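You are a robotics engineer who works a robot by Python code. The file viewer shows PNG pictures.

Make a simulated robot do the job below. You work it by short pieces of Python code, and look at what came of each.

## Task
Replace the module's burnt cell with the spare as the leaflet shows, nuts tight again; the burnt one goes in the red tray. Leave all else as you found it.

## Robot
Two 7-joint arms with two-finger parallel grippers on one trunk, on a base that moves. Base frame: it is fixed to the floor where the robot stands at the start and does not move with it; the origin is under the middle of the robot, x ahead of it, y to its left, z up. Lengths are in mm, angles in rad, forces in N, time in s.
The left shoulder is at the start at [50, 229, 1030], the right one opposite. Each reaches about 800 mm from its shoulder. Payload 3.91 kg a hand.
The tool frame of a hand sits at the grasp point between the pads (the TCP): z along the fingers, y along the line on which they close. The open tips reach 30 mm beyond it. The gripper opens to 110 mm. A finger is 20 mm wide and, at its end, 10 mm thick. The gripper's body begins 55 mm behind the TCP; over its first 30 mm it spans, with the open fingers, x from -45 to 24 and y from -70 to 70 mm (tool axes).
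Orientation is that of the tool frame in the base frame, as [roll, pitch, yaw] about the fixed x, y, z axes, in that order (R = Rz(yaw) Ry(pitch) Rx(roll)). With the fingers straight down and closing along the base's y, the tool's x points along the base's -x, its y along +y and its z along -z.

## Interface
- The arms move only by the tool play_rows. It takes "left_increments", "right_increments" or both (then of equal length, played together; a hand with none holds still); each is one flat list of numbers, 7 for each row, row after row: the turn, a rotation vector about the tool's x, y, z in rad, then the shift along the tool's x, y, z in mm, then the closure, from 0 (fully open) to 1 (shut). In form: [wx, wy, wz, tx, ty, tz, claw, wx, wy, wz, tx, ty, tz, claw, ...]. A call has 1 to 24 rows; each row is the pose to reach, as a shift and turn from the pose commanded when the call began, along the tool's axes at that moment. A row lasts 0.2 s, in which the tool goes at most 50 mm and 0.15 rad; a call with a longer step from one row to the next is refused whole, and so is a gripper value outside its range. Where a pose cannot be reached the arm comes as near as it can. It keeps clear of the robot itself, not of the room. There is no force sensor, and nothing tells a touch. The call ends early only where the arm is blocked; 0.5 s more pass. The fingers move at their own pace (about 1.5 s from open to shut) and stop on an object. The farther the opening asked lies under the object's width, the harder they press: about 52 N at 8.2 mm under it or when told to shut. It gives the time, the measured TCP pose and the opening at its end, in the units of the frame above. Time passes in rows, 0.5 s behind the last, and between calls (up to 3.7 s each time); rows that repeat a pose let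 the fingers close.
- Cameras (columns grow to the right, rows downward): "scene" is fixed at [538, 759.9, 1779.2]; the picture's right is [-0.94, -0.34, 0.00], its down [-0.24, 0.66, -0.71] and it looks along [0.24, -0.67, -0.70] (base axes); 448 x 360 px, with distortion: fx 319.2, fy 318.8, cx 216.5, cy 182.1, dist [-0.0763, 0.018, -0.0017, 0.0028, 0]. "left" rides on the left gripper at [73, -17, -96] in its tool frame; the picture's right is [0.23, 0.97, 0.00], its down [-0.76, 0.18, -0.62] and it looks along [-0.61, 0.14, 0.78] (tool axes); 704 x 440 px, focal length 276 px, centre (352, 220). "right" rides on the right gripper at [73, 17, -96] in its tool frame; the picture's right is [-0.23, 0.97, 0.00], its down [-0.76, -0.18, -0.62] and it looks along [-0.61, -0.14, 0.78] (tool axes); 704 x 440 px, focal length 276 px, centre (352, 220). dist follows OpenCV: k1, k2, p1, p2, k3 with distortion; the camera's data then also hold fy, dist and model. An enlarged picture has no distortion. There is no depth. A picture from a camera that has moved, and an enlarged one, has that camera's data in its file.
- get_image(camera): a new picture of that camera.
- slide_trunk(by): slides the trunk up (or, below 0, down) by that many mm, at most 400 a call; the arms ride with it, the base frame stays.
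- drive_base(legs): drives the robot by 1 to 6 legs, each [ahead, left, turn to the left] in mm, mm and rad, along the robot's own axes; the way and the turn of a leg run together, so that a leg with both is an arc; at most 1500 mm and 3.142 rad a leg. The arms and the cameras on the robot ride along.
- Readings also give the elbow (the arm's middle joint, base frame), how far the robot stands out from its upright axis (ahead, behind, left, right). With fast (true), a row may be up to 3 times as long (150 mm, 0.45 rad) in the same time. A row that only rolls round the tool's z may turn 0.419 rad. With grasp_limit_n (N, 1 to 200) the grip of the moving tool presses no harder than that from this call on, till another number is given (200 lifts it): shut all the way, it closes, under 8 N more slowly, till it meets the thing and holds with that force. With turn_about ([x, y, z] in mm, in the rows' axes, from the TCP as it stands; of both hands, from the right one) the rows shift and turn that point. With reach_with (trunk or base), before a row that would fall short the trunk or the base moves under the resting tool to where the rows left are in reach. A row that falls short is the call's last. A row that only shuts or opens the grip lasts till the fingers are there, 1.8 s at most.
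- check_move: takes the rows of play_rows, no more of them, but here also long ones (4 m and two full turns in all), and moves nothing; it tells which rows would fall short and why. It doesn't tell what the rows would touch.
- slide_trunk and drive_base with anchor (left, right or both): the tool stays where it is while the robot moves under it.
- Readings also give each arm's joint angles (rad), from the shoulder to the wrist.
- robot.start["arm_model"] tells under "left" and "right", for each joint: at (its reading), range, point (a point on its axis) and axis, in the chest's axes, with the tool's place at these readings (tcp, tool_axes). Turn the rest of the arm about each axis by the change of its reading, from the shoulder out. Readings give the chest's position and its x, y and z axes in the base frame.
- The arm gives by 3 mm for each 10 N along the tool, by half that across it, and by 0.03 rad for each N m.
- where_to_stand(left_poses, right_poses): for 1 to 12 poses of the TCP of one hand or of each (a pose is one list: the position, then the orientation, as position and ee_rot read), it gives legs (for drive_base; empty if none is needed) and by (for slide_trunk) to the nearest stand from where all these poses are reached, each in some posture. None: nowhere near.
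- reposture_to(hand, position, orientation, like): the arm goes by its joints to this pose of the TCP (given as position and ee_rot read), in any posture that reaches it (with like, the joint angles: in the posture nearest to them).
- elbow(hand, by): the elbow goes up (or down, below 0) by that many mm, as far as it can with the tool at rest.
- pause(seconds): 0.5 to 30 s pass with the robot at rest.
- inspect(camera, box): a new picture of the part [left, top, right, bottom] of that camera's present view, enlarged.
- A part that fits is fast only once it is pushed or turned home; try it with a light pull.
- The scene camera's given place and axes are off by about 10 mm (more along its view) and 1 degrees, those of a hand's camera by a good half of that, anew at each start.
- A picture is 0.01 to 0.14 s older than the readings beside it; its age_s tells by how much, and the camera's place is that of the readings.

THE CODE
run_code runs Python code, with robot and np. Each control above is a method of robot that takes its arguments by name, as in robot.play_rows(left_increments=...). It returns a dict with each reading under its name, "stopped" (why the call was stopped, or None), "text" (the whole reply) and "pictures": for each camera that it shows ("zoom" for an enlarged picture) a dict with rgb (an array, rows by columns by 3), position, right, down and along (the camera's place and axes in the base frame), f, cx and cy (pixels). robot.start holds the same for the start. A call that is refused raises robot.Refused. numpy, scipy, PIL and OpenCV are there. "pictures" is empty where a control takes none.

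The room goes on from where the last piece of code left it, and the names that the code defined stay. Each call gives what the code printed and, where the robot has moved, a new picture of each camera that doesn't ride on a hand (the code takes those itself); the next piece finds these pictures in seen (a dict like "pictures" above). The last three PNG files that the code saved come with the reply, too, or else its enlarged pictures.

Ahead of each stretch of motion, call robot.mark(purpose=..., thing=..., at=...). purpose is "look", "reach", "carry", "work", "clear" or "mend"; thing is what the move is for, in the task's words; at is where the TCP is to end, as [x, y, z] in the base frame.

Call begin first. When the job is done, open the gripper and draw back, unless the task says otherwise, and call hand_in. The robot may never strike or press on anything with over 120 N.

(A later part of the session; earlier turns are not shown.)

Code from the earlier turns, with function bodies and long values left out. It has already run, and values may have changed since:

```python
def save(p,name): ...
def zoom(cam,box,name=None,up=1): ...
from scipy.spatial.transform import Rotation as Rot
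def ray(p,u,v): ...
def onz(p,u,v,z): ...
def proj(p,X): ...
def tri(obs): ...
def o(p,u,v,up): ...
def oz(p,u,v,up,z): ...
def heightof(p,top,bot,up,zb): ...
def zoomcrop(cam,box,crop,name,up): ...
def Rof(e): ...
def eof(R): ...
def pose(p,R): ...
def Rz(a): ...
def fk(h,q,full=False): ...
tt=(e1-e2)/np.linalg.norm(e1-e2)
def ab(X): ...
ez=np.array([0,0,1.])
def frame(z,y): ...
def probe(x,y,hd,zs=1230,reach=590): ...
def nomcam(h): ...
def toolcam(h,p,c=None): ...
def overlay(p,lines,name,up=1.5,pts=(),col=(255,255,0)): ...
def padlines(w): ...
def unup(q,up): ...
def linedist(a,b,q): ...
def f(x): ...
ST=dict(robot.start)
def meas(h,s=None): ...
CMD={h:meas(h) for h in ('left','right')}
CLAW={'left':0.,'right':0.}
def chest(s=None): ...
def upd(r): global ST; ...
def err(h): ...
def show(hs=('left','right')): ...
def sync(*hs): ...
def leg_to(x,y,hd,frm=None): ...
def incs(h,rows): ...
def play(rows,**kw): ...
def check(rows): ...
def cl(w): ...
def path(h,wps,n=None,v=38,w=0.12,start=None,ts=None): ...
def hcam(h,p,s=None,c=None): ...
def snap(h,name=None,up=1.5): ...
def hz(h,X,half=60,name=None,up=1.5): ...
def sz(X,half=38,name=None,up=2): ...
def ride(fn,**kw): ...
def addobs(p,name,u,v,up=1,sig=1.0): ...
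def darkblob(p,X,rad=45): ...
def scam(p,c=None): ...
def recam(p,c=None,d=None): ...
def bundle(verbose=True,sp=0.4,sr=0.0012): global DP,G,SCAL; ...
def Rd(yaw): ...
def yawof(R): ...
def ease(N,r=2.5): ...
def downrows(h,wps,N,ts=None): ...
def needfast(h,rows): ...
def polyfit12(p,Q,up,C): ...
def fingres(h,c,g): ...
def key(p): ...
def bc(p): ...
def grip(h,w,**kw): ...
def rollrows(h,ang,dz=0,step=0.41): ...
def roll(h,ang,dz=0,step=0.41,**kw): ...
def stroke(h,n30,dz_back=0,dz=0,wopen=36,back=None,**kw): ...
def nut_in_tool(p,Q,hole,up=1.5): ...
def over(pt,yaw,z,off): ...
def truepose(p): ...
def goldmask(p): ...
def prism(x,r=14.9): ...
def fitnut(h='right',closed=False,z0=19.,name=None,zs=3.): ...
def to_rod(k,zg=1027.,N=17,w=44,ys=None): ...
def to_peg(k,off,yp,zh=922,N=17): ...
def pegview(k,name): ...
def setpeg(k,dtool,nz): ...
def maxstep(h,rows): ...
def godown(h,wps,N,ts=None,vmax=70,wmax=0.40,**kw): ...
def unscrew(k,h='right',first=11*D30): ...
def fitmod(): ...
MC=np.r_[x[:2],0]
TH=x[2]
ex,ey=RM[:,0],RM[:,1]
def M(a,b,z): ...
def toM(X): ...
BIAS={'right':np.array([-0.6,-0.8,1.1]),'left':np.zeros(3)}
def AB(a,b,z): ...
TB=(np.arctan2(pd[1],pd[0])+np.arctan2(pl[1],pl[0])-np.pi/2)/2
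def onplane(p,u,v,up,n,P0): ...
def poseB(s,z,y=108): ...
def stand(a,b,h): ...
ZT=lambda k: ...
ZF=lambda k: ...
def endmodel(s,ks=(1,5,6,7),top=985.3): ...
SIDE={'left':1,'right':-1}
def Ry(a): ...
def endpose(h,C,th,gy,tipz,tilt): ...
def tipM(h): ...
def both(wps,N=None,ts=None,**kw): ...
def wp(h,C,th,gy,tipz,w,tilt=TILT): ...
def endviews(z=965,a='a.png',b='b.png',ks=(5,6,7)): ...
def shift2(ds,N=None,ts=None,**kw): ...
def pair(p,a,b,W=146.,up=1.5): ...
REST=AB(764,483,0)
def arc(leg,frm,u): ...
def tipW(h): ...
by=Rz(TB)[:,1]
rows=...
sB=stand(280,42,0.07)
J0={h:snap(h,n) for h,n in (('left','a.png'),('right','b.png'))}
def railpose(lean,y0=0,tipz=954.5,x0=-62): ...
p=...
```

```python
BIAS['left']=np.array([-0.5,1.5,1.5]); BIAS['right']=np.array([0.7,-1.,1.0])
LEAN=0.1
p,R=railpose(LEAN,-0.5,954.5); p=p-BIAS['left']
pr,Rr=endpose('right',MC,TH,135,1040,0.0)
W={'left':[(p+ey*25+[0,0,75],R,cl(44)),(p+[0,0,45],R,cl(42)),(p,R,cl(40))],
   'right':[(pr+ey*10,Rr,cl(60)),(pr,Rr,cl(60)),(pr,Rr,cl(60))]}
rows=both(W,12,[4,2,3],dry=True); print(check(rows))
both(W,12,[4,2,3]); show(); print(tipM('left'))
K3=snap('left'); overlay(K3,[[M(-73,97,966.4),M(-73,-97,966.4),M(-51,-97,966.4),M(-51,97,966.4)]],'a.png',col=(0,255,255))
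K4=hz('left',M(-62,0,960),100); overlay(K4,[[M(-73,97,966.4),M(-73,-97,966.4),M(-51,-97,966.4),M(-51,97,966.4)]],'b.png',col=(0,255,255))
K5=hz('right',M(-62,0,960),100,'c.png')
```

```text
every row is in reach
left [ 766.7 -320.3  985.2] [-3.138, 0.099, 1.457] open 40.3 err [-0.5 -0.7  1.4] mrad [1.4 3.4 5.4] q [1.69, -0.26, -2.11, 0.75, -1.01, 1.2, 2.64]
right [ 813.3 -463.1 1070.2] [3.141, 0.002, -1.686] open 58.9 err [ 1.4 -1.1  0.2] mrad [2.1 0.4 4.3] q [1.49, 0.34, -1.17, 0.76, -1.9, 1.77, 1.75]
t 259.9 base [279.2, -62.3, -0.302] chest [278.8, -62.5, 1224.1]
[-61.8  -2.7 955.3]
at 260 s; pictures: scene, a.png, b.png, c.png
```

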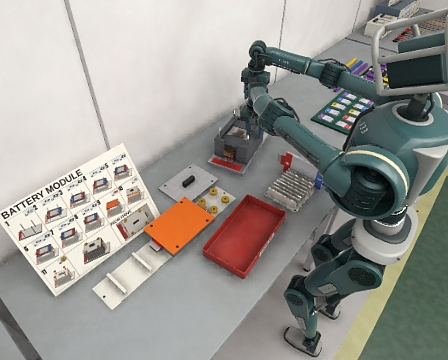

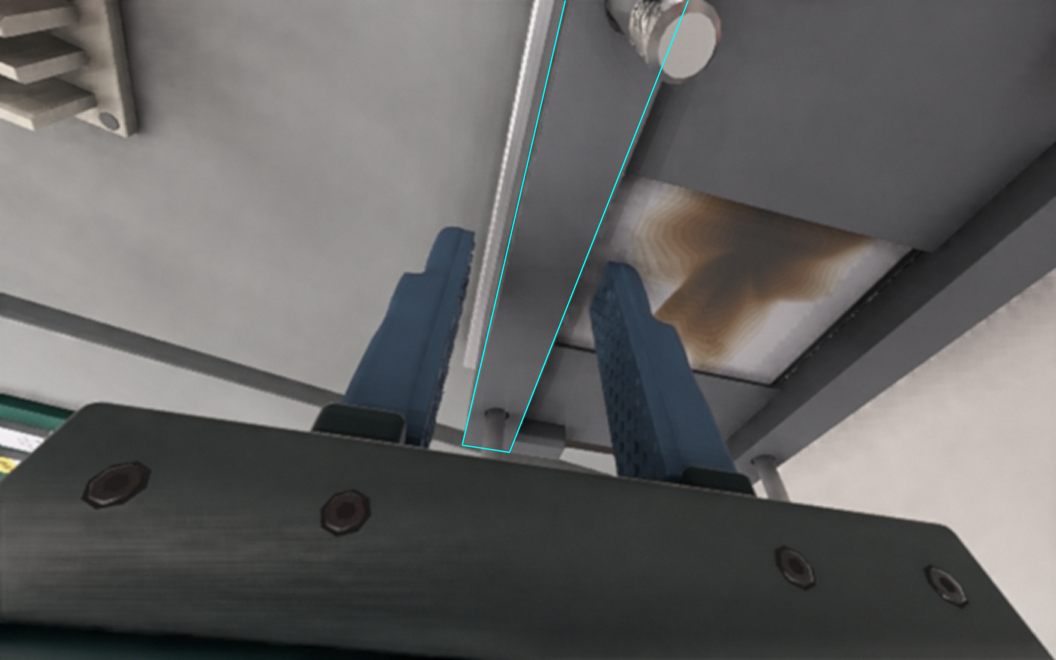

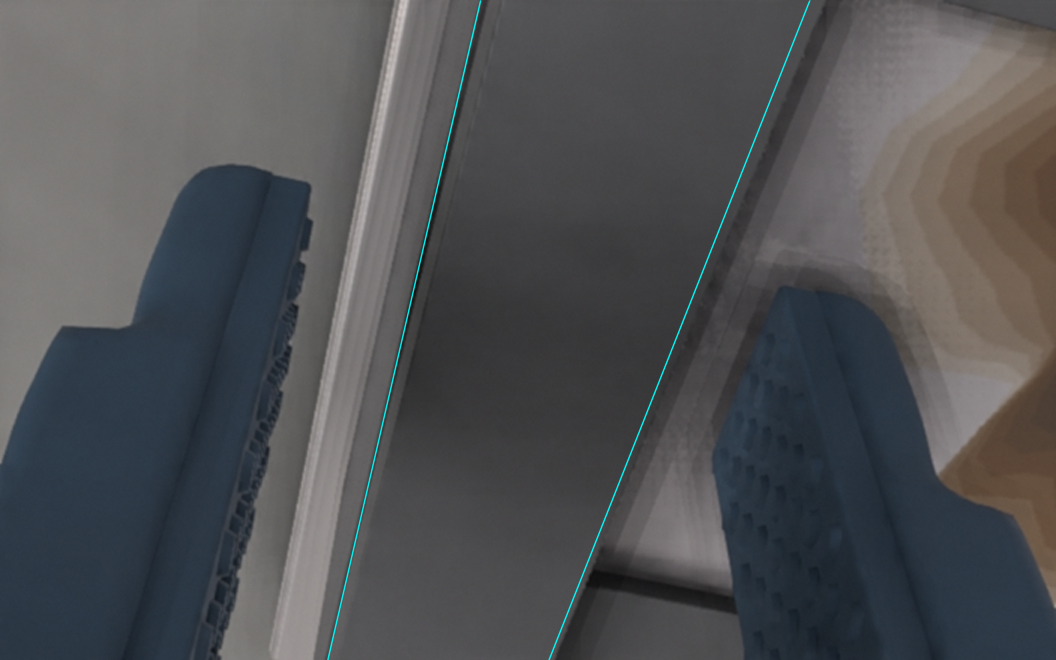

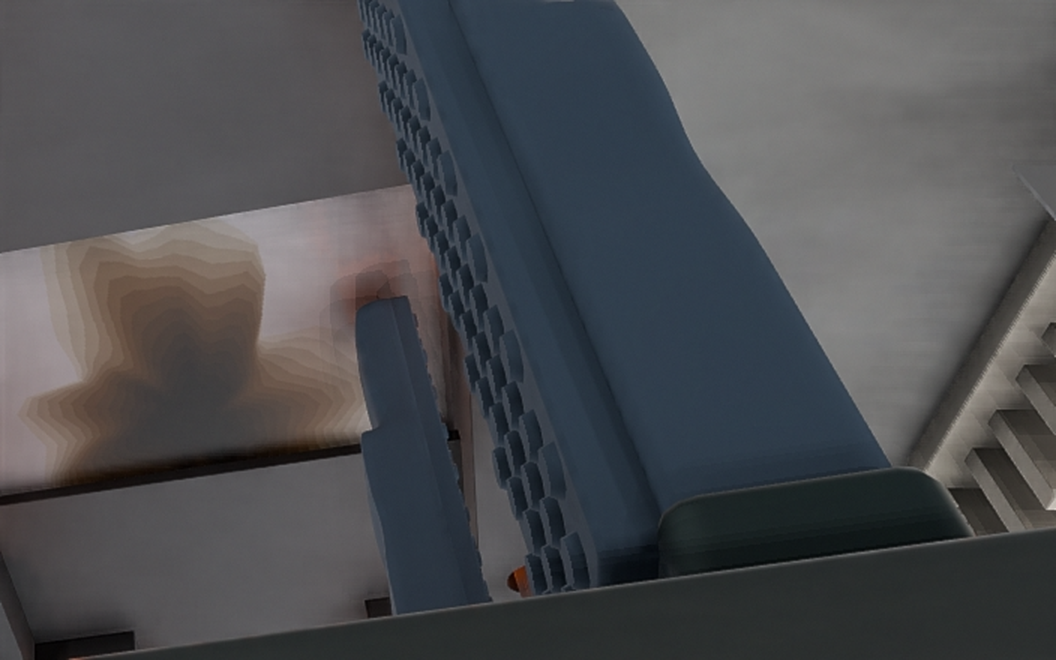

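```python
def go(h,wps,N=None,ts=None,**kw): return both({h:wps},N,ts,**kw)
def shift1(h,ds,N=None,ts=None,**kw): return go(h,[(CMD[h][0]+np.array(d,float),CMD[h][1],CLAW[h]) for d in ds],N,ts,**kw)
play({'left':[(CMD['left'][0]+ex*0.3+ey*1.0-ez*0.5,CMD['left'][1],cl(30))]})
grip('left',0,grasp_limit_n=200); show(['left']); print(tipM('left'))
F6=dict(cmd=(CMD['left'][0].copy(),CMD['left'][1].copy()),meas=meas('left'))
F6['view']=snap('left')
robot.mark(purpose='carry',thing='empty sixth frame',at=[float(v) for v in AB(510,640,895)])
shift1('left',[[0,0,16]],5); show(['left']); print(tipM('left'))
L5=snap('left','a.png'); R5=hz('right',M(0,-80,970),170,'b.png'); sz(M(0,0,960),38,'c.png')
```

```text
left [ 766.  -318.5  987.4] [-3.138, 0.099, 1.457] open 21.1 err [-1.6  0.1  4.1] mrad [1.4 3.4 5.4] q [1.7, -0.25, -2.11, 0.77, -1.01, 1.2, 2.65]
t 261.3 base [279.2, -62.3, -0.302] chest [278.8, -62.4, 1224.1]
[-62.7  -1.  957.5]
left [ 766.8 -318.8 1004.2] [-3.135, 0.101, 1.458] open 21.1 err [-0.8 -0.2  4.9] mrad [-0.2  6.6  6.1] q [1.73, -0.24, -2.09, 0.77, -1.0, 1.23, 2.64]
t 262.7 base [279.2, -62.3, -0.302] chest [279.0, -62.5, 1224.1]
[-62.   -1.3 974.4]
at 263 s; pictures: scene, a.png, b.png, c.png
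```

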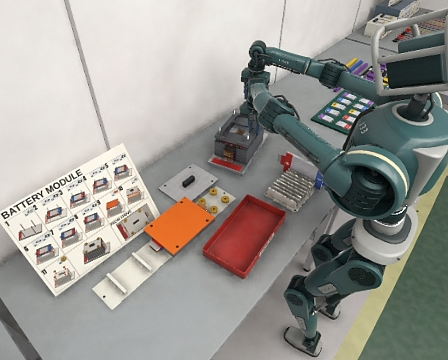

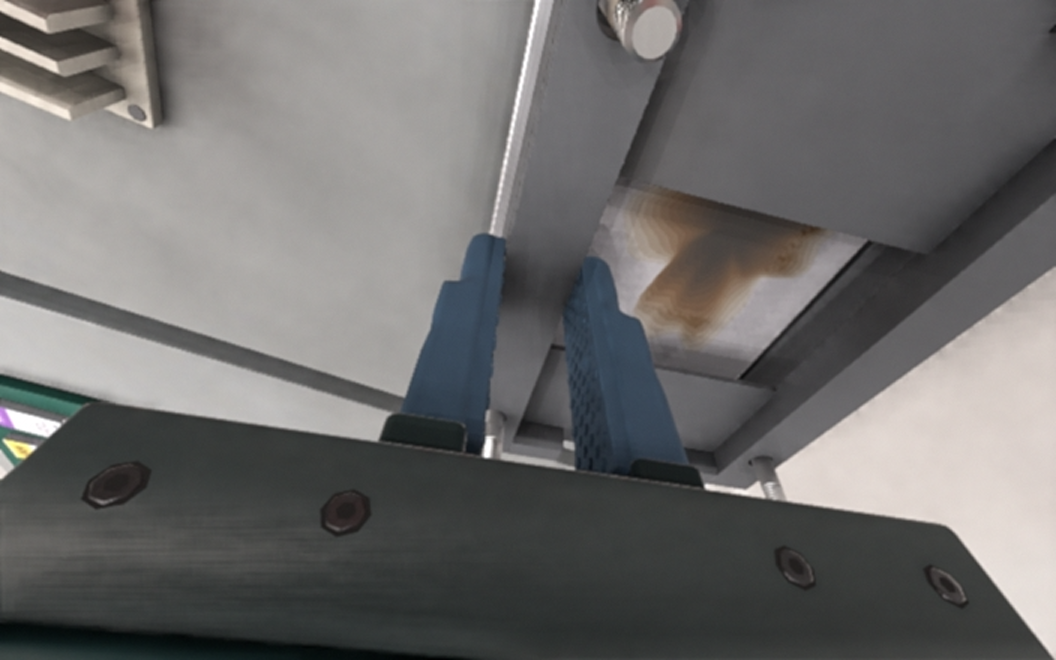

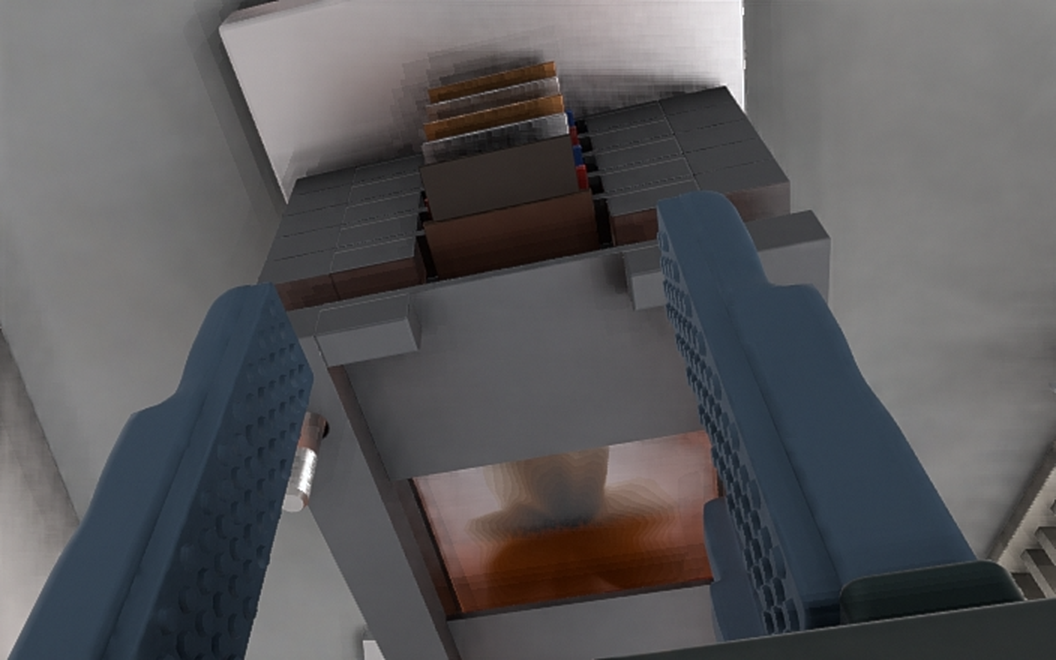

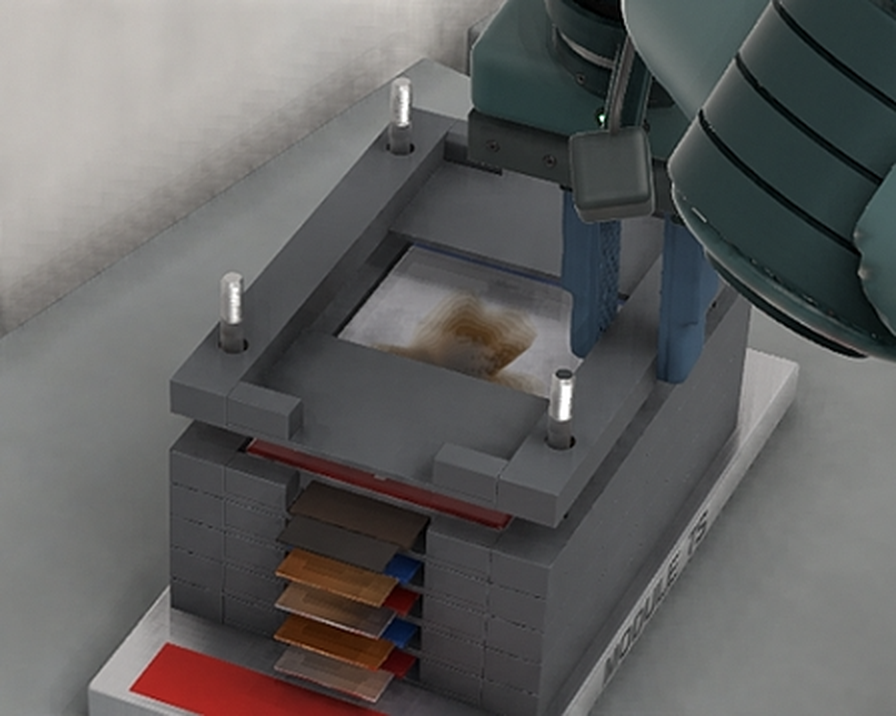

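```python
p0,R0=CMD['left']; dth=TB-TH; R1=Rz(dth)@R0
FT=AB(510,650,0); tipc=p0+30*R0[:,2]
zT=861.3+(957.5-952.1)-2.5      # commanded tip height at the table
pT=FT+[0,0,zT]-30*R1[:,2]
up=p0+[0,0,58]
wps=[(up,R0,1.0),(up+0.25*(pT-up)*[1,1,0]+[0,0,6],Rz(dth*0.25)@R0,1.0),(np.r_[pT[:2]-tt[:2]*25,985],R1,1.0),(pT+[0,0,30],R1,1.0),(pT+[0,0,7],R1,1.0)]
ts=[7,5.5,11,3,2]
rows=go('left',wps,30,ts,dry=True); print(len(rows['left']),check(rows)); print(np.array([np.r_[ab(r[0]),r[0][2]] for r in rows['left']]))
```

```text
39 every row is in reach
[[ 831.   -15.1 1001.3]
 [ 831.   -15.1 1006.9]
 [ 831.   -15.1 1015.6]
 [ 831.   -15.1 1024.2]
 [ 831.   -15.1 1032.2]
 [ 831.   -15.1 1039.3]
 [ 831.   -15.1 1045.5]
 [ 831.   -15.1 1050.6]
 [ 831.   -15.1 1054.5]
 [ 831.   -15.1 1057. ]
 [ 829.2  -11.5 1058.5]
 [ 822.6    2.4 1059.8]
 [ 812.1   24.4 1060.9]
 [ 798.9   52.  1061.9]
 [ 784.1   82.9 1062.6]
 [ 768.8  114.6 1063.1]
 [ 754.2  144.7 1063.3]
 [ 740.   173.6 1063.1]
 [ 723.4  206.9 1061.8]
 [ 704.6  243.9 1059.5]
 [ 684.3  283.8 1056.3]
 [ 663.   325.4 1052.3]
 [ 641.1  368.  1047.5]
 [ 619.3  410.4 1041.9]
 [ 598.   451.8 1035.7]
 [ 577.8  491.2 1029. ]
 [ 559.2  527.6 1021.6]
 [ 542.7  560.1 1013.8]
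 [ 528.9  587.8 1005.6]
 [ 518.3  609.6  997. ]
 [ 511.4  624.6  988.1]
 [ 508.4  633.8  977.3]
 [ 508.2  642.5  960.6]
 [ 509.1  649.5  942. ]
 [ 509.9  652.9  926.3]
 [ 510.   653.   915.4]
 [ 510.   653.   906.8]
 [ 510.   653.   902.3]
 [ 510.   653.   901.1]]
at 263 s; pictures: scene
```

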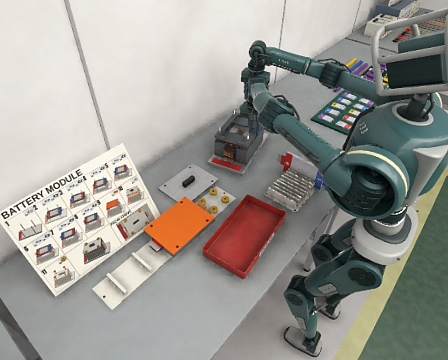

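```python
def both(wps,N=None,ts=None,vmax=49.3,wmax=0.148,**kw):
    hs=list(wps)
    if ts is None:
        for h in hs:
            W=[(CMD[h][0],CMD[h][1],CLAW[h])]+wps[h]
            d=np.array([max(np.linalg.norm(W[i+1][0]-W[i][0])/38,Rot.from_matrix(W[i][1].T@W[i+1][1]).magnitude()/0.12,0.5) for i in range(len(W)-1)])
            ts=d if ts is None else np.maximum(ts,d)
    N=N or int(np.ceil(sum(ts)*1.15+1))
    while True:
        rows={h:path(h,wps[h],n=N,ts=ts) for h in hs}
        ms=np.max([maxstep(h,rows[h]) for h in hs],0)
        if ms[0]<vmax and ms[1]<wmax: break
        N+=1
    if kw.pop('dry',False): return rows
    if any(needfast(h,rows[h]) for h in hs): kw['fast']=True
    return play(rows,**kw)
go('left',wps[:1],9); show(['left'])
F6['hover']=dict(cmd=(CMD['left'][0].copy(),CMD['left'][1].copy()),meas=meas('left'),view=snap('left','a.png'),rview=hz('right',M(0,-80,1000),200,'b.png'))
go('left',wps[1:],24,[5,11.5,3,2],vmax=70); show(['left']); print(ST['left_elbow'],tipW('left'))
sz(AB(572,650,870),50,'c.png')
```

```text
left [ 765.5 -319.9 1060.3] [-3.135, 0.101, 1.458] open 21.1 err [-2.1 -1.3  3. ] mrad [-0.2  6.6  6.1] q [1.82, -0.24, -2.04, 0.76, -0.96, 1.32, 2.64]
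t 264.8 base [279.2, -62.3, -0.302] chest [278.9, -62.5, 1224.1]
left [707.7 420.7 901.3] [-3.134, 0.104, 1.215] open 21.1 err [-6.1  0.   0.2] mrad [-1.1  8.5  4.6] q [1.9, 1.82, -2.23, 1.58, -1.56, 1.27, 1.29]
t 270.0 base [279.2, -62.3, -0.302] chest [278.9, -62.3, 1223.9]
[428.6, 448.9, 1193.7] [706.4 417.9 871.5]
at 270 s; pictures: scene, a.png, b.png, c.png
```

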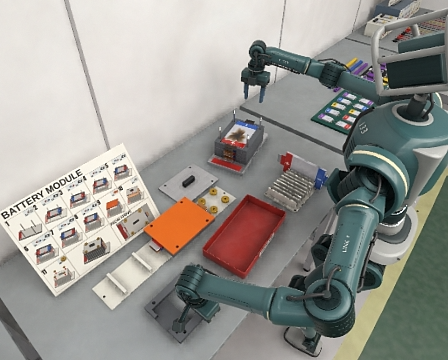

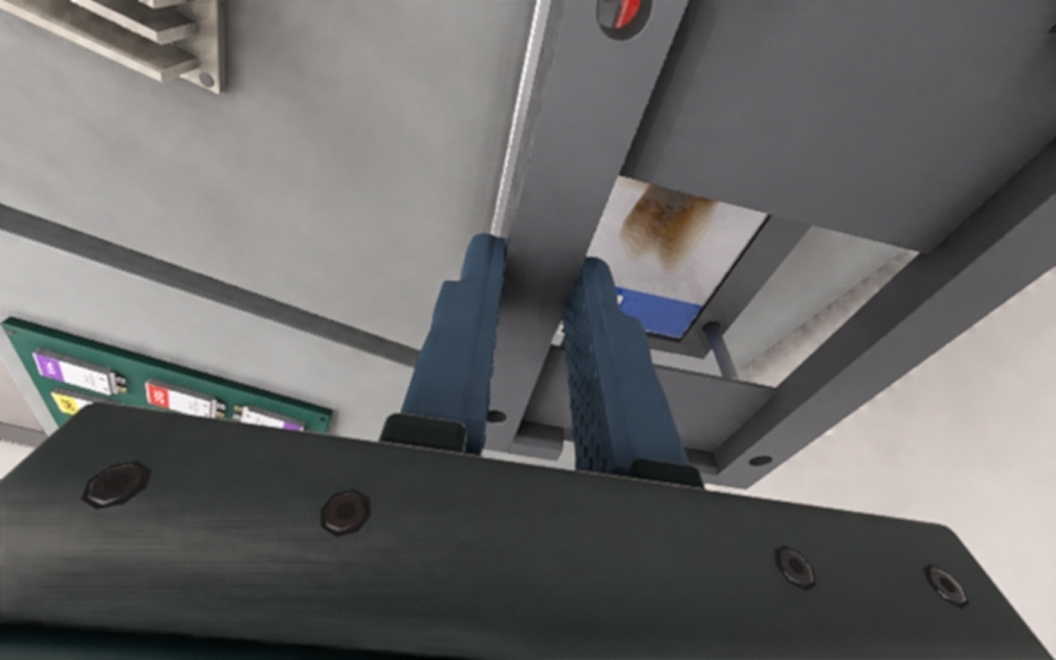

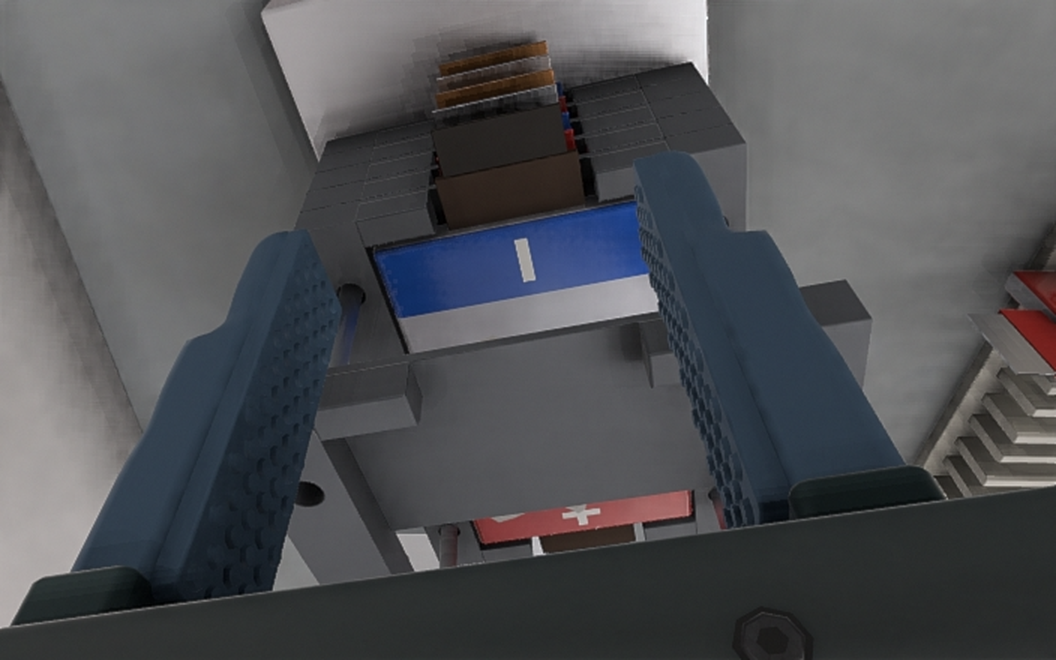

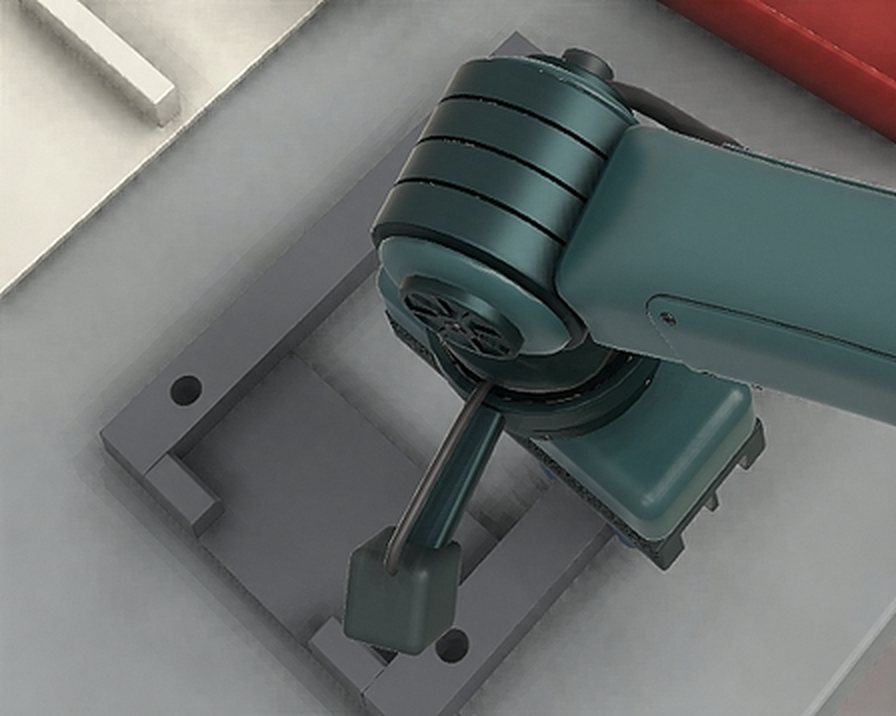

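```python
shift1('left',[[0,0,-5.6]],3); show(['left']); print(tipW('left'))
F6['tab']=dict(cmd=(CMD['left'][0].copy(),CMD['left'][1].copy()),meas=meas('left'),view=snap('left'))
robot.mark(purpose='clear',thing='empty sixth frame',at=[708,421,950])
grip('left',40); F6['tab2']=dict(meas=meas('left'),view=snap('left','a.png')); show(['left'])
sync('left','right'); BIAS={h:np.zeros(3) for h in SIDE}
robot.mark(purpose='reach',thing='burnt cell',at=list(M(0,109,972)))
p0,R0=CMD['left']
pl,Rl=endpose('left',MC,TH,113,985,0); pr,Rr=endpose('right',MC,TH,113,985,0)
W={'left':[(p0+[0,0,45],R0,cl(42)),(AB(680,400,1020),Rz(0.12)@R0,cl(52)),(pl+ey*25+[0,0,30],Rl,cl(60)),(pl,Rl,cl(60))],
   'right':[(CMD['right'][0],Rr,cl(60)),(CMD['right'][0],Rr,cl(60)),(pr-ey*6+[0,0,20],Rr,cl(60)),(pr,Rr,cl(60))]}
print(check(both(W,19,[2,6,6.5,2],vmax=70,dry=True)))
both(W,19,[2,6,6.5,2],vmax=70); show(); print(tipM('left'),tipM('right'))
def endmodel(s,ks=(1,5,6,7),top=985.3):
    L=[[M(-73,s*96.8,879.6),M(73,s*96.8,879.6),M(73,s*96.8,top),M(-73,s*96.8,top),M(-73,s*96.8,879.6)]]
    for k in ks: L.append([M(-20,s*104.5,ZT(k)),M(-20,s*120.8,ZT(k)),M(20,s*120.8,ZT(k)),M(20,s*104.5,ZT(k))])
    return L
def endviews(z=965,a='a.png',b='b.png',ks=(5,6,7),top=986,half=125):
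    out={}
    for h,n in (('left',a),('right',b)):
        out[h]=hz(h,M(0,SIDE[h]*105,z),half); overlay(out[h],endmodel(SIDE[h],ks,top),n,col=(0,255,255))
    return out
N0=endviews(945,'b.png','c.png',(4,5),952.1,150)
```

```text
left [707.7 419.5 897.5] [-3.134, 0.104, 1.215] open 21.1 err [-6.1 -1.2  2. ] mrad [-1.1  8.5  4.6] q [1.84, 1.8, -2.22, 1.58, -1.53, 1.22, 1.29]
t 270.8 base [279.2, -62.3, -0.302] chest [278.1, -62.1, 1226.0]
[706.4 416.7 867.7]
left [708.1 419.4 897.5] [-3.134, 0.104, 1.215] open 40.2 err [-5.7 -1.3  2. ] mrad [-1.1  8.5  4.6] q [1.84, 1.8, -2.22, 1.57, -1.53, 1.22, 1.29]
t 271.6 base [279.2, -62.3, -0.302] chest [277.9, -62.2, 1226.0]
every row is in reach
left [ 840.9 -213.9 1017.1] [3.135, 0.004, 1.452] open 59.2 err [-0.5  1.8  2.1] mrad [-4.8 -6.1  0.8] q [1.67, 0.03, -1.88, 0.87, -1.3, 1.4, 2.55]
right [ 815.4 -439.5 1014.9] [3.139, 0.003, -1.693] open 58.9 err [ 0.9  0.6 -0.1] mrad [ 3.3  2.2 -2.7] q [1.39, 0.33, -1.19, 0.82, -1.92, 1.69, 1.83]
t 275.9 base [279.2, -62.3, -0.302] chest [278.3, -61.8, 1223.4]
[ -0.5 114.6 987.1] [   0.8 -112.2  984.9]
at 276 s; pictures: scene, a.png, b.png, c.png
```

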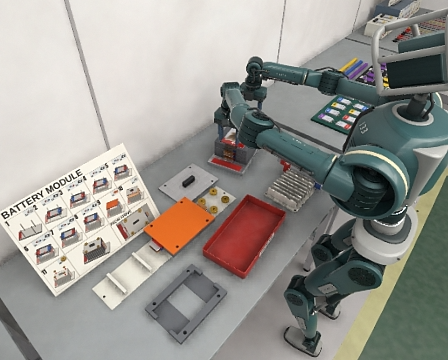

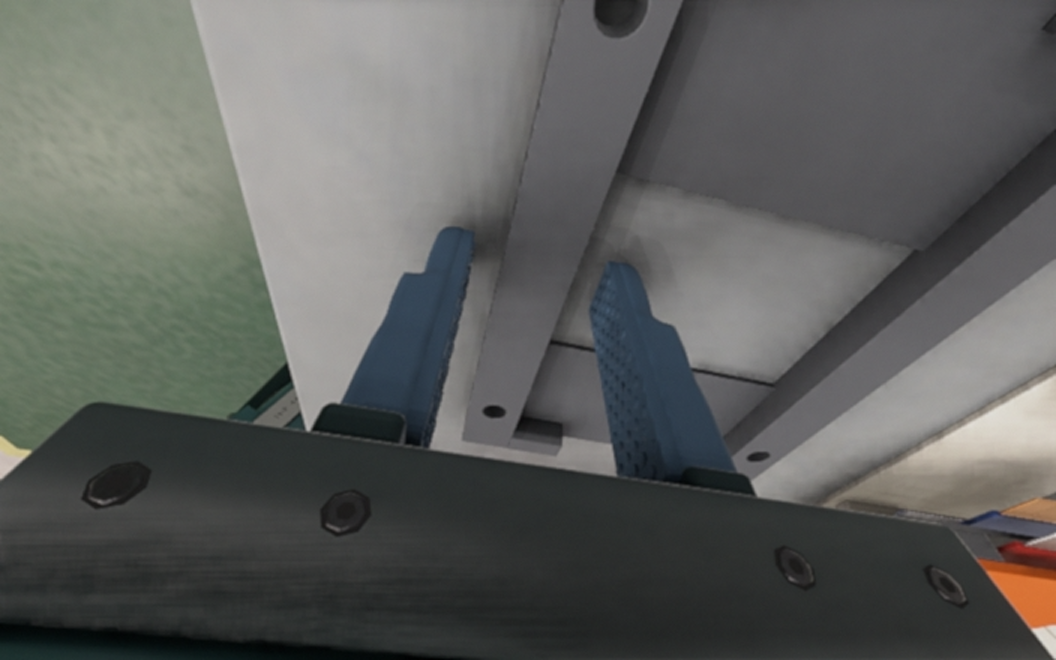

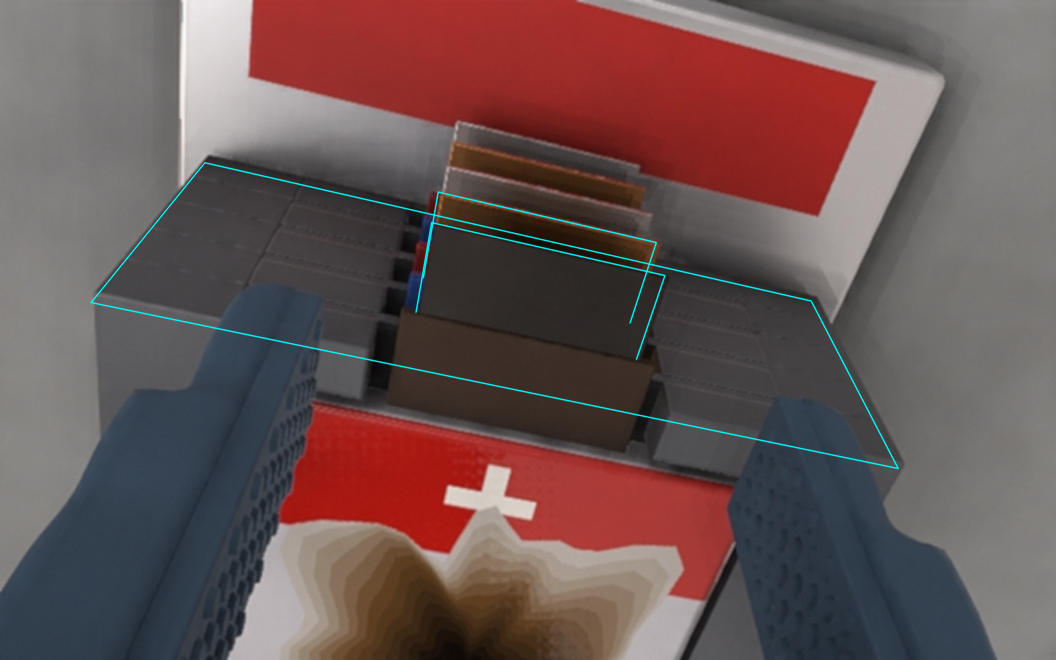

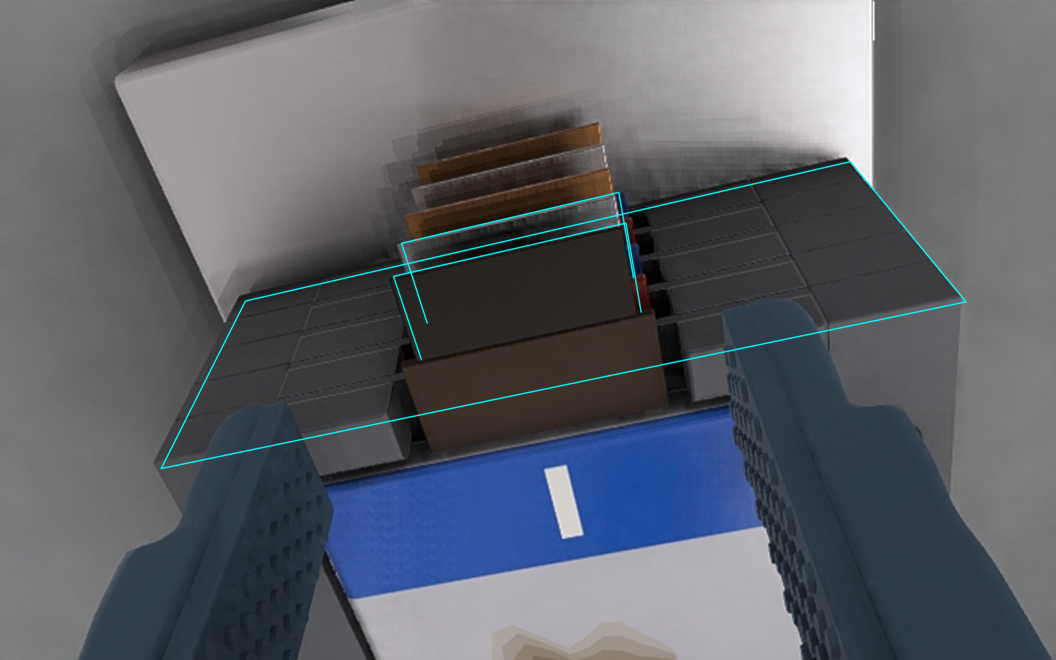

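```python
BIAS['left']=err('left')[0]-ex*0.5; BIAS['right']=err('right')[0]+ex*0.4
both({h:[wp(h,MC,TH,111,957,58,0),wp(h,MC,TH,109.2,941.3,56,0)] for h in SIDE},6,[3,3]); show(); print(tipM('left'),tipM('right'))
N1=endviews(945,'a.png','b.png',(4,5),952.1,125)
```

```text
left [ 841.3 -219.7  970.3] [3.137, 0.004, 1.452] open 56.4 err [-0.7  1.7  1.1] mrad [-4.5 -4.1  0.8] q [1.58, -0.0, -1.9, 0.8, -1.33, 1.34, 2.53]
right [ 813.5 -436.6  973. ] [3.14, 0.0, -1.693] open 55.7 err [-0.1  0.3  1.6] mrad [ 0.2  1.6 -2.7] q [1.33, 0.32, -1.21, 0.8, -1.93, 1.61, 1.83]
t 277.6 base [279.2, -62.3, -0.302] chest [278.3, -61.7, 1223.4]
[  0.5 108.9 940.3] [  -1.4 -109.6  943. ]
at 278 s; pictures: scene, a.png, b.png
```

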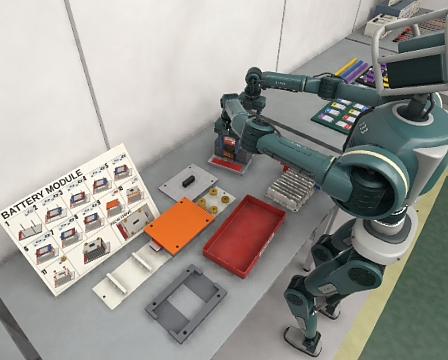

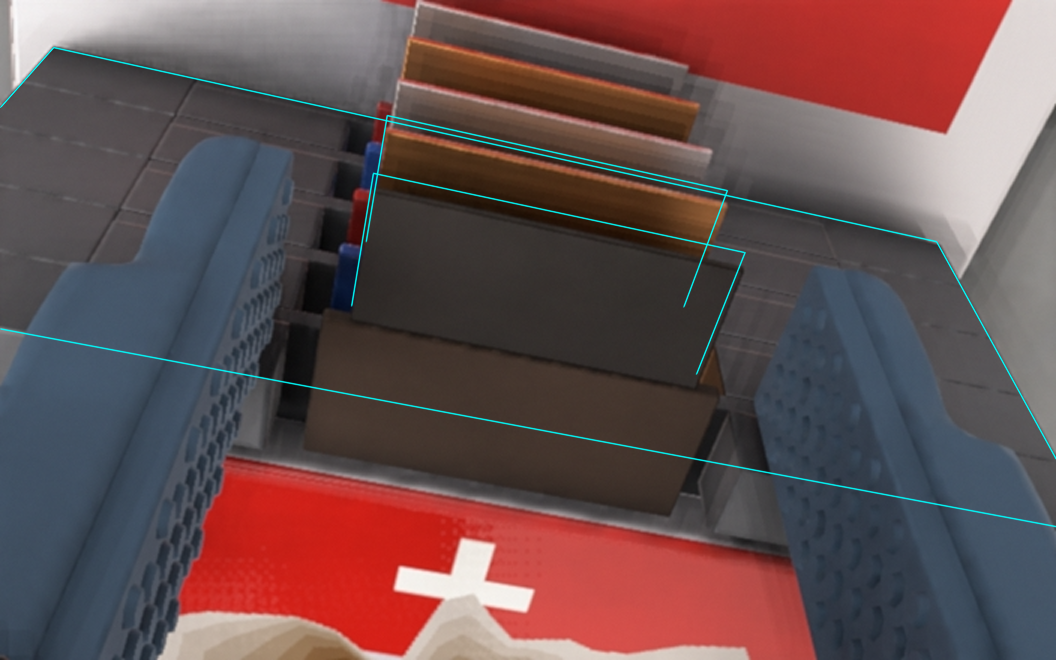

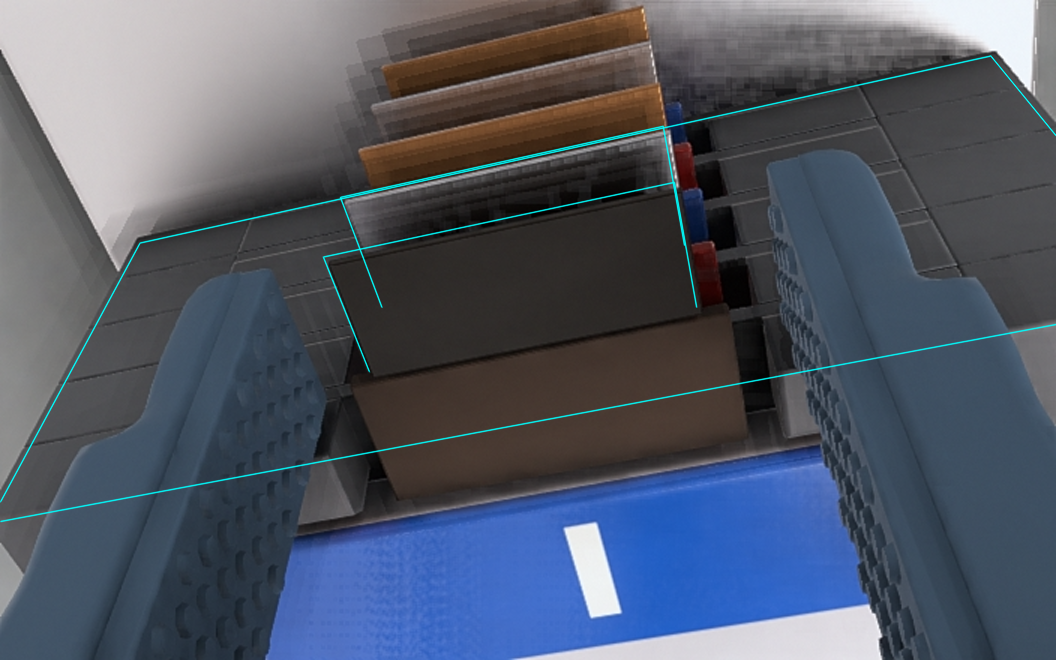

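```python
play({'left':[(CMD['left'][0]-ex*0.3,CMD['left'][1],cl(52))],'right':[(CMD['right'][0]+ex*1.2-ez*1.2+ey*0.3,CMD['right'][1],cl(52))]})
play({h:[CMD[h]+(1.0,)] for h in SIDE},grasp_limit_n=40); show(); print(tipM('left'),tipM('right'))
Zt=scam(zoom('scene',[180,170,320,300]))
TC=[oz(Zt,*q,2,898) for q in [(431,131),(641,229),(417,560),(188,425)]]; print([ab(q) for q in TC])
TRC=np.mean(TC,0); dl=(TC[3]-TC[0]+TC[2]-TC[1]); TTH=np.arctan2(dl[1],dl[0])-np.pi/2; print(TRC,TTH,np.linalg.norm(dl)/2,np.linalg.norm(TC[0]-TC[1]))
robot.mark(purpose='carry',thing='burnt cell',at=[float(v) for v in TRC*[1,1,0]+[20,107,893]])
shift2([[0,0,18]],6); show(); print(tipM('left'),tipM('right'))
N2={h:snap(h,n) for h,n in (('left','a.png'),('right','b.png'))}; sz(M(0,0,960),38,'c.png')
```

```text
left [ 841.7 -219.5  970.9] [3.137, 0.004, 1.452] open 45.6 err [-0.   1.9  1.7] mrad [-4.5 -4.1  0.8] q [1.58, -0.01, -1.9, 0.79, -1.33, 1.34, 2.52]
right [ 816.3 -436.3  971.7] [3.14, 0.0, -1.693] open 45.6 err [1.5 0.5 1.5] mrad [ 0.2  1.6 -2.7] q [1.33, 0.31, -1.21, 0.79, -1.93, 1.61, 1.82]
t 279.2 base [279.2, -62.3, -0.302] chest [278.3, -61.7, 1223.4]
[  0.9 109.2 940.9] [   1.3 -109.   941.7]
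[array([679.8, 215.7]), array([524.9, 194.6]), array([488.1, 477.2]), array([642.4, 497.2])]
[670.  108.1 898. ] -0.24449951413045667 284.4469660774979 156.27608378665374
left [ 842.2 -220.   988.4] [3.14, 0.004, 1.45] open 45.6 err [0.5 1.4 1.2] mrad [-4.2 -1.1 -1.2] q [1.61, 0.0, -1.89, 0.81, -1.32, 1.37, 2.53]
right [ 815.  -435.8  987.7] [3.14, 0.0, -1.694] open 45.5 err [ 0.2  1.  -0.5] mrad [ 0.2  1.6 -3.7] q [1.35, 0.32, -1.2, 0.81, -1.92, 1.64, 1.83]
t 280.7 base [279.2, -62.3, -0.302] chest [278.7, -61.9, 1223.4]
[  1.3 108.7 958.4] [  -0.  -108.6  957.7]
at 281 s; pictures: scene, a.png, b.png, c.png
```

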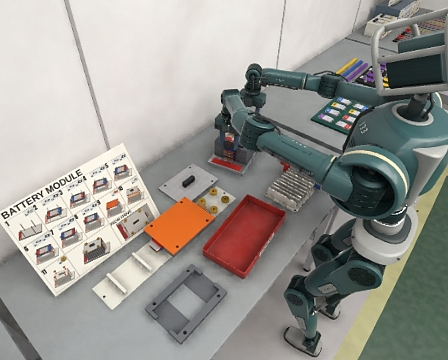

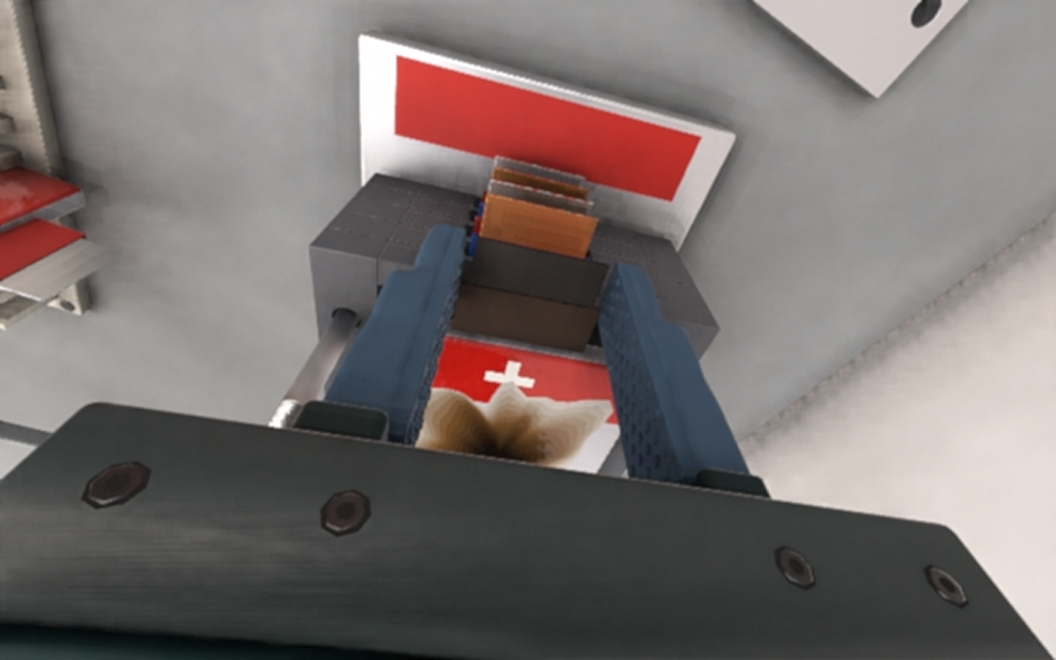

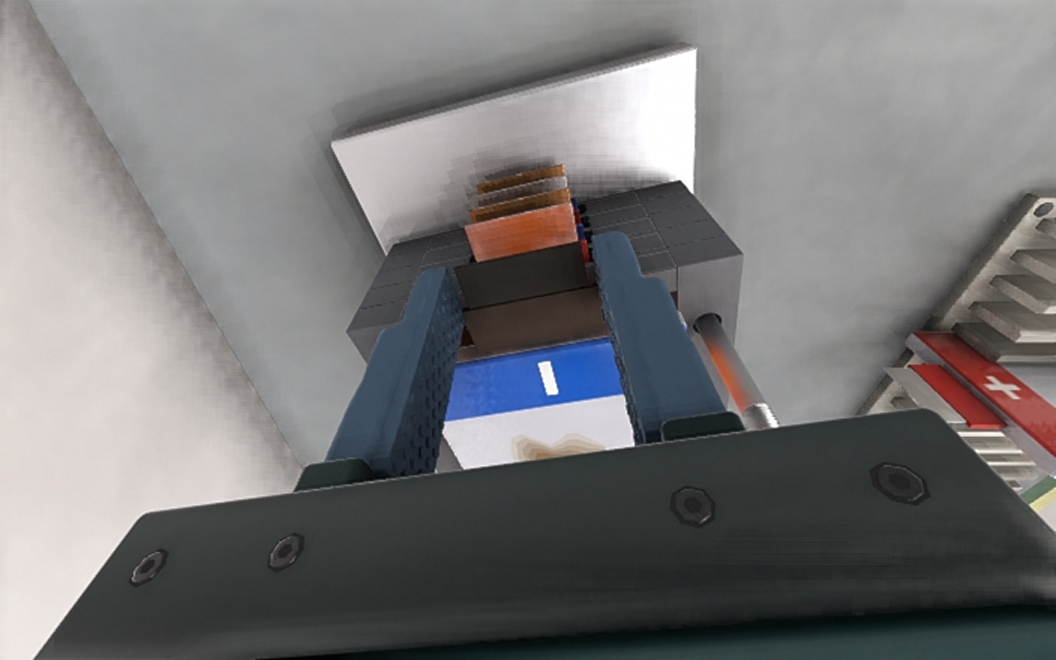

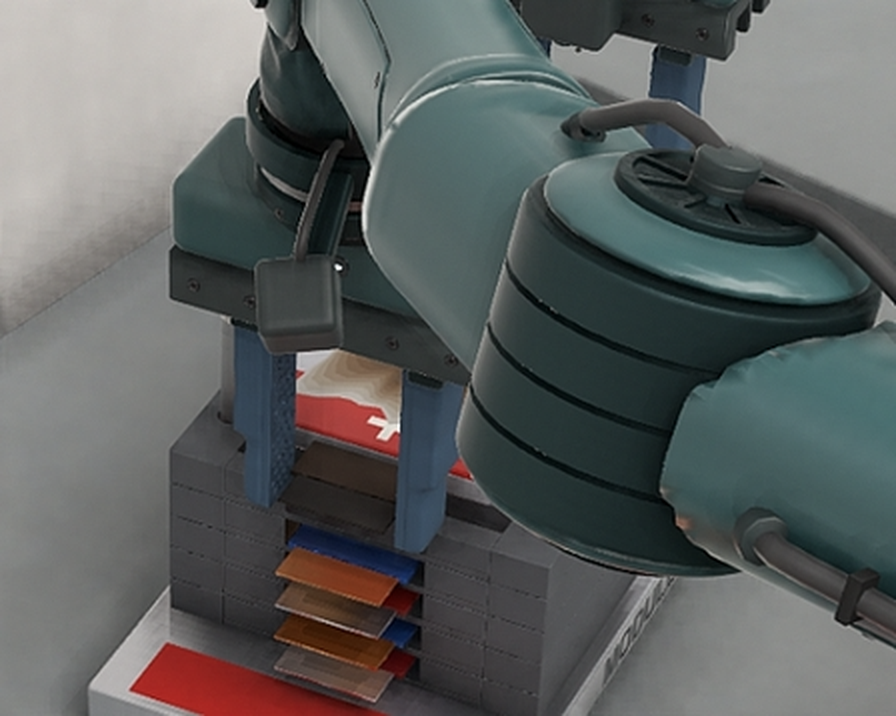

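```python
def rigid(C0,th0,targets,squeeze=0):
    """targets: list of (centre xy, dz, yaw) for the held thing; returns waypoints for both hands"""
    W={h:[] for h in SIDE}
    for C,dz,th in targets:
        D=Rz(th-th0)
        for h in SIDE:
            p,R=CMD[h]; q=np.r_[C[:2],0]+D@(p-np.r_[C0[:2],0])+[0,0,dz]-SIDE[h]*Rz(th)[:,1]*squeeze
            W[h].append((q,D@R,CLAW[h]))
    return W
C0=(tipW('left')+tipW('right'))/2; thT=-0.21
dzT=(864.5+14)-C0[2]
tg=[(C0,62,TH),(C0+0.22*(TRC-C0),78,TH-0.02),(C0+0.8*(TRC-C0),30,thT+0.02),(TRC,-25,thT),(TRC,dzT,thT)]
W=rigid(C0,TH,tg,0.7); ts=[3.5,4,9.5,4.5,3.5]
rows=both(W,24,ts,dry=True); print(len(rows['left']),check(rows))
print(np.array([np.r_[toM((a[0]+b[0])/2)[:2],ab(b[0]),b[0][2]-30,np.linalg.norm(a[0]-b[0])] for a,b in zip(rows['left'],rows['right'])]))
```

```text
24 every row is in reach
[[   0.5   -1.2  918.2 -107.8  963.8  216.9]
 [   0.5   -1.3  918.2 -107.7  979.9  216.6]
 [   0.5   -1.3  918.2 -107.5 1002.   216.2]
 [   0.5   -1.2  918.1 -107.2 1017.8  215.8]
 [  -3.3    6.4  912.3 -100.8 1025.6  215.5]
 [ -16.9   33.3  891.7  -78.3 1031.6  215.5]
 [ -34.5   68.   865.2  -49.5 1035.4  215.6]
 [ -49.9   98.4  841.9  -24.1 1036.1  215.7]
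 [ -64.6  127.5  819.6    0.2 1034.5  215.7]
 [ -80.   157.9  796.4   25.6 1031.   215.7]
 [ -95.8  189.   772.6   51.5 1026.   215.7]
 [-111.5  220.2  748.8   77.5 1019.7  215.7]
 [-127.   250.8  725.4  103.1 1012.4  215.7]
 [-141.9  280.3  702.9  127.7 1004.3  215.7]
 [-155.9  308.   681.7  150.9  995.8  215.7]
 [-168.8  333.4  662.2  172.1  987.   215.7]
 [-182.8  361.   641.   195.1  975.7  215.7]
 [-196.6  388.3  620.   217.9  961.2  215.7]
 [-206.5  407.8  605.   234.2  945.2  215.7]
 [-209.1  413.   601.   238.5  929.   215.7]
 [-209.1  413.   601.   238.5  911.8  215.7]
 [-209.1  413.   601.   238.5  894.2  215.7]
 [-209.1  413.   601.   238.5  882.6  215.7]
 [-209.1  413.   601.   238.5  878.6  215.7]]
at 281 s; pictures: scene
```

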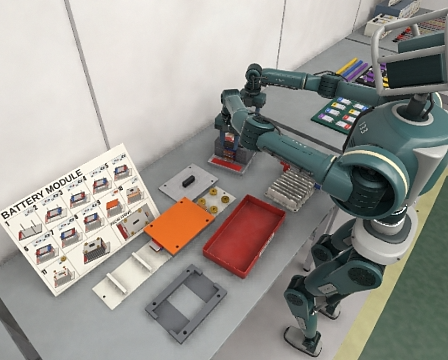

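```python
play(rows); show(); print([(ab(tipW(h)),tipW(h)[2]) for h in SIDE],ST['left_elbow'],ST['right_elbow'])
N3={h:snap(h,n) for h,n in (('left','a.png'),('right','b.png'))}; sz(TRC,60,'c.png')
```

```text
left [692.5 214.8 908.1] [3.134, -0.006, 1.361] open 45.6 err [-0.1  2.4  0.5] mrad [ 4.3 -8.7  0.2] q [1.72, 1.53, -2.19, 2.13, -1.84, 1.18, 2.32]
right [647.2   2.8 909.2] [3.136, 0.0, -1.787] open 45.5 err [0.5 1.1 0.6] mrad [ 1.2  5.5 -6.2] q [0.97, -0.28, -1.39, 1.32, -2.22, 1.73, 2.98]
t 286.0 base [279.2, -62.3, -0.302] chest [278.5, -61.6, 1223.3]
[(array([565.8, 453.9]), np.float64(878.1014047044889)), (array([601. , 239.8]), np.float64(879.2004691653898))] [516.6, 426.6, 1214.5] [520.6, -268.4, 1060.7]
at 286 s; pictures: scene, a.png, b.png, c.png
```

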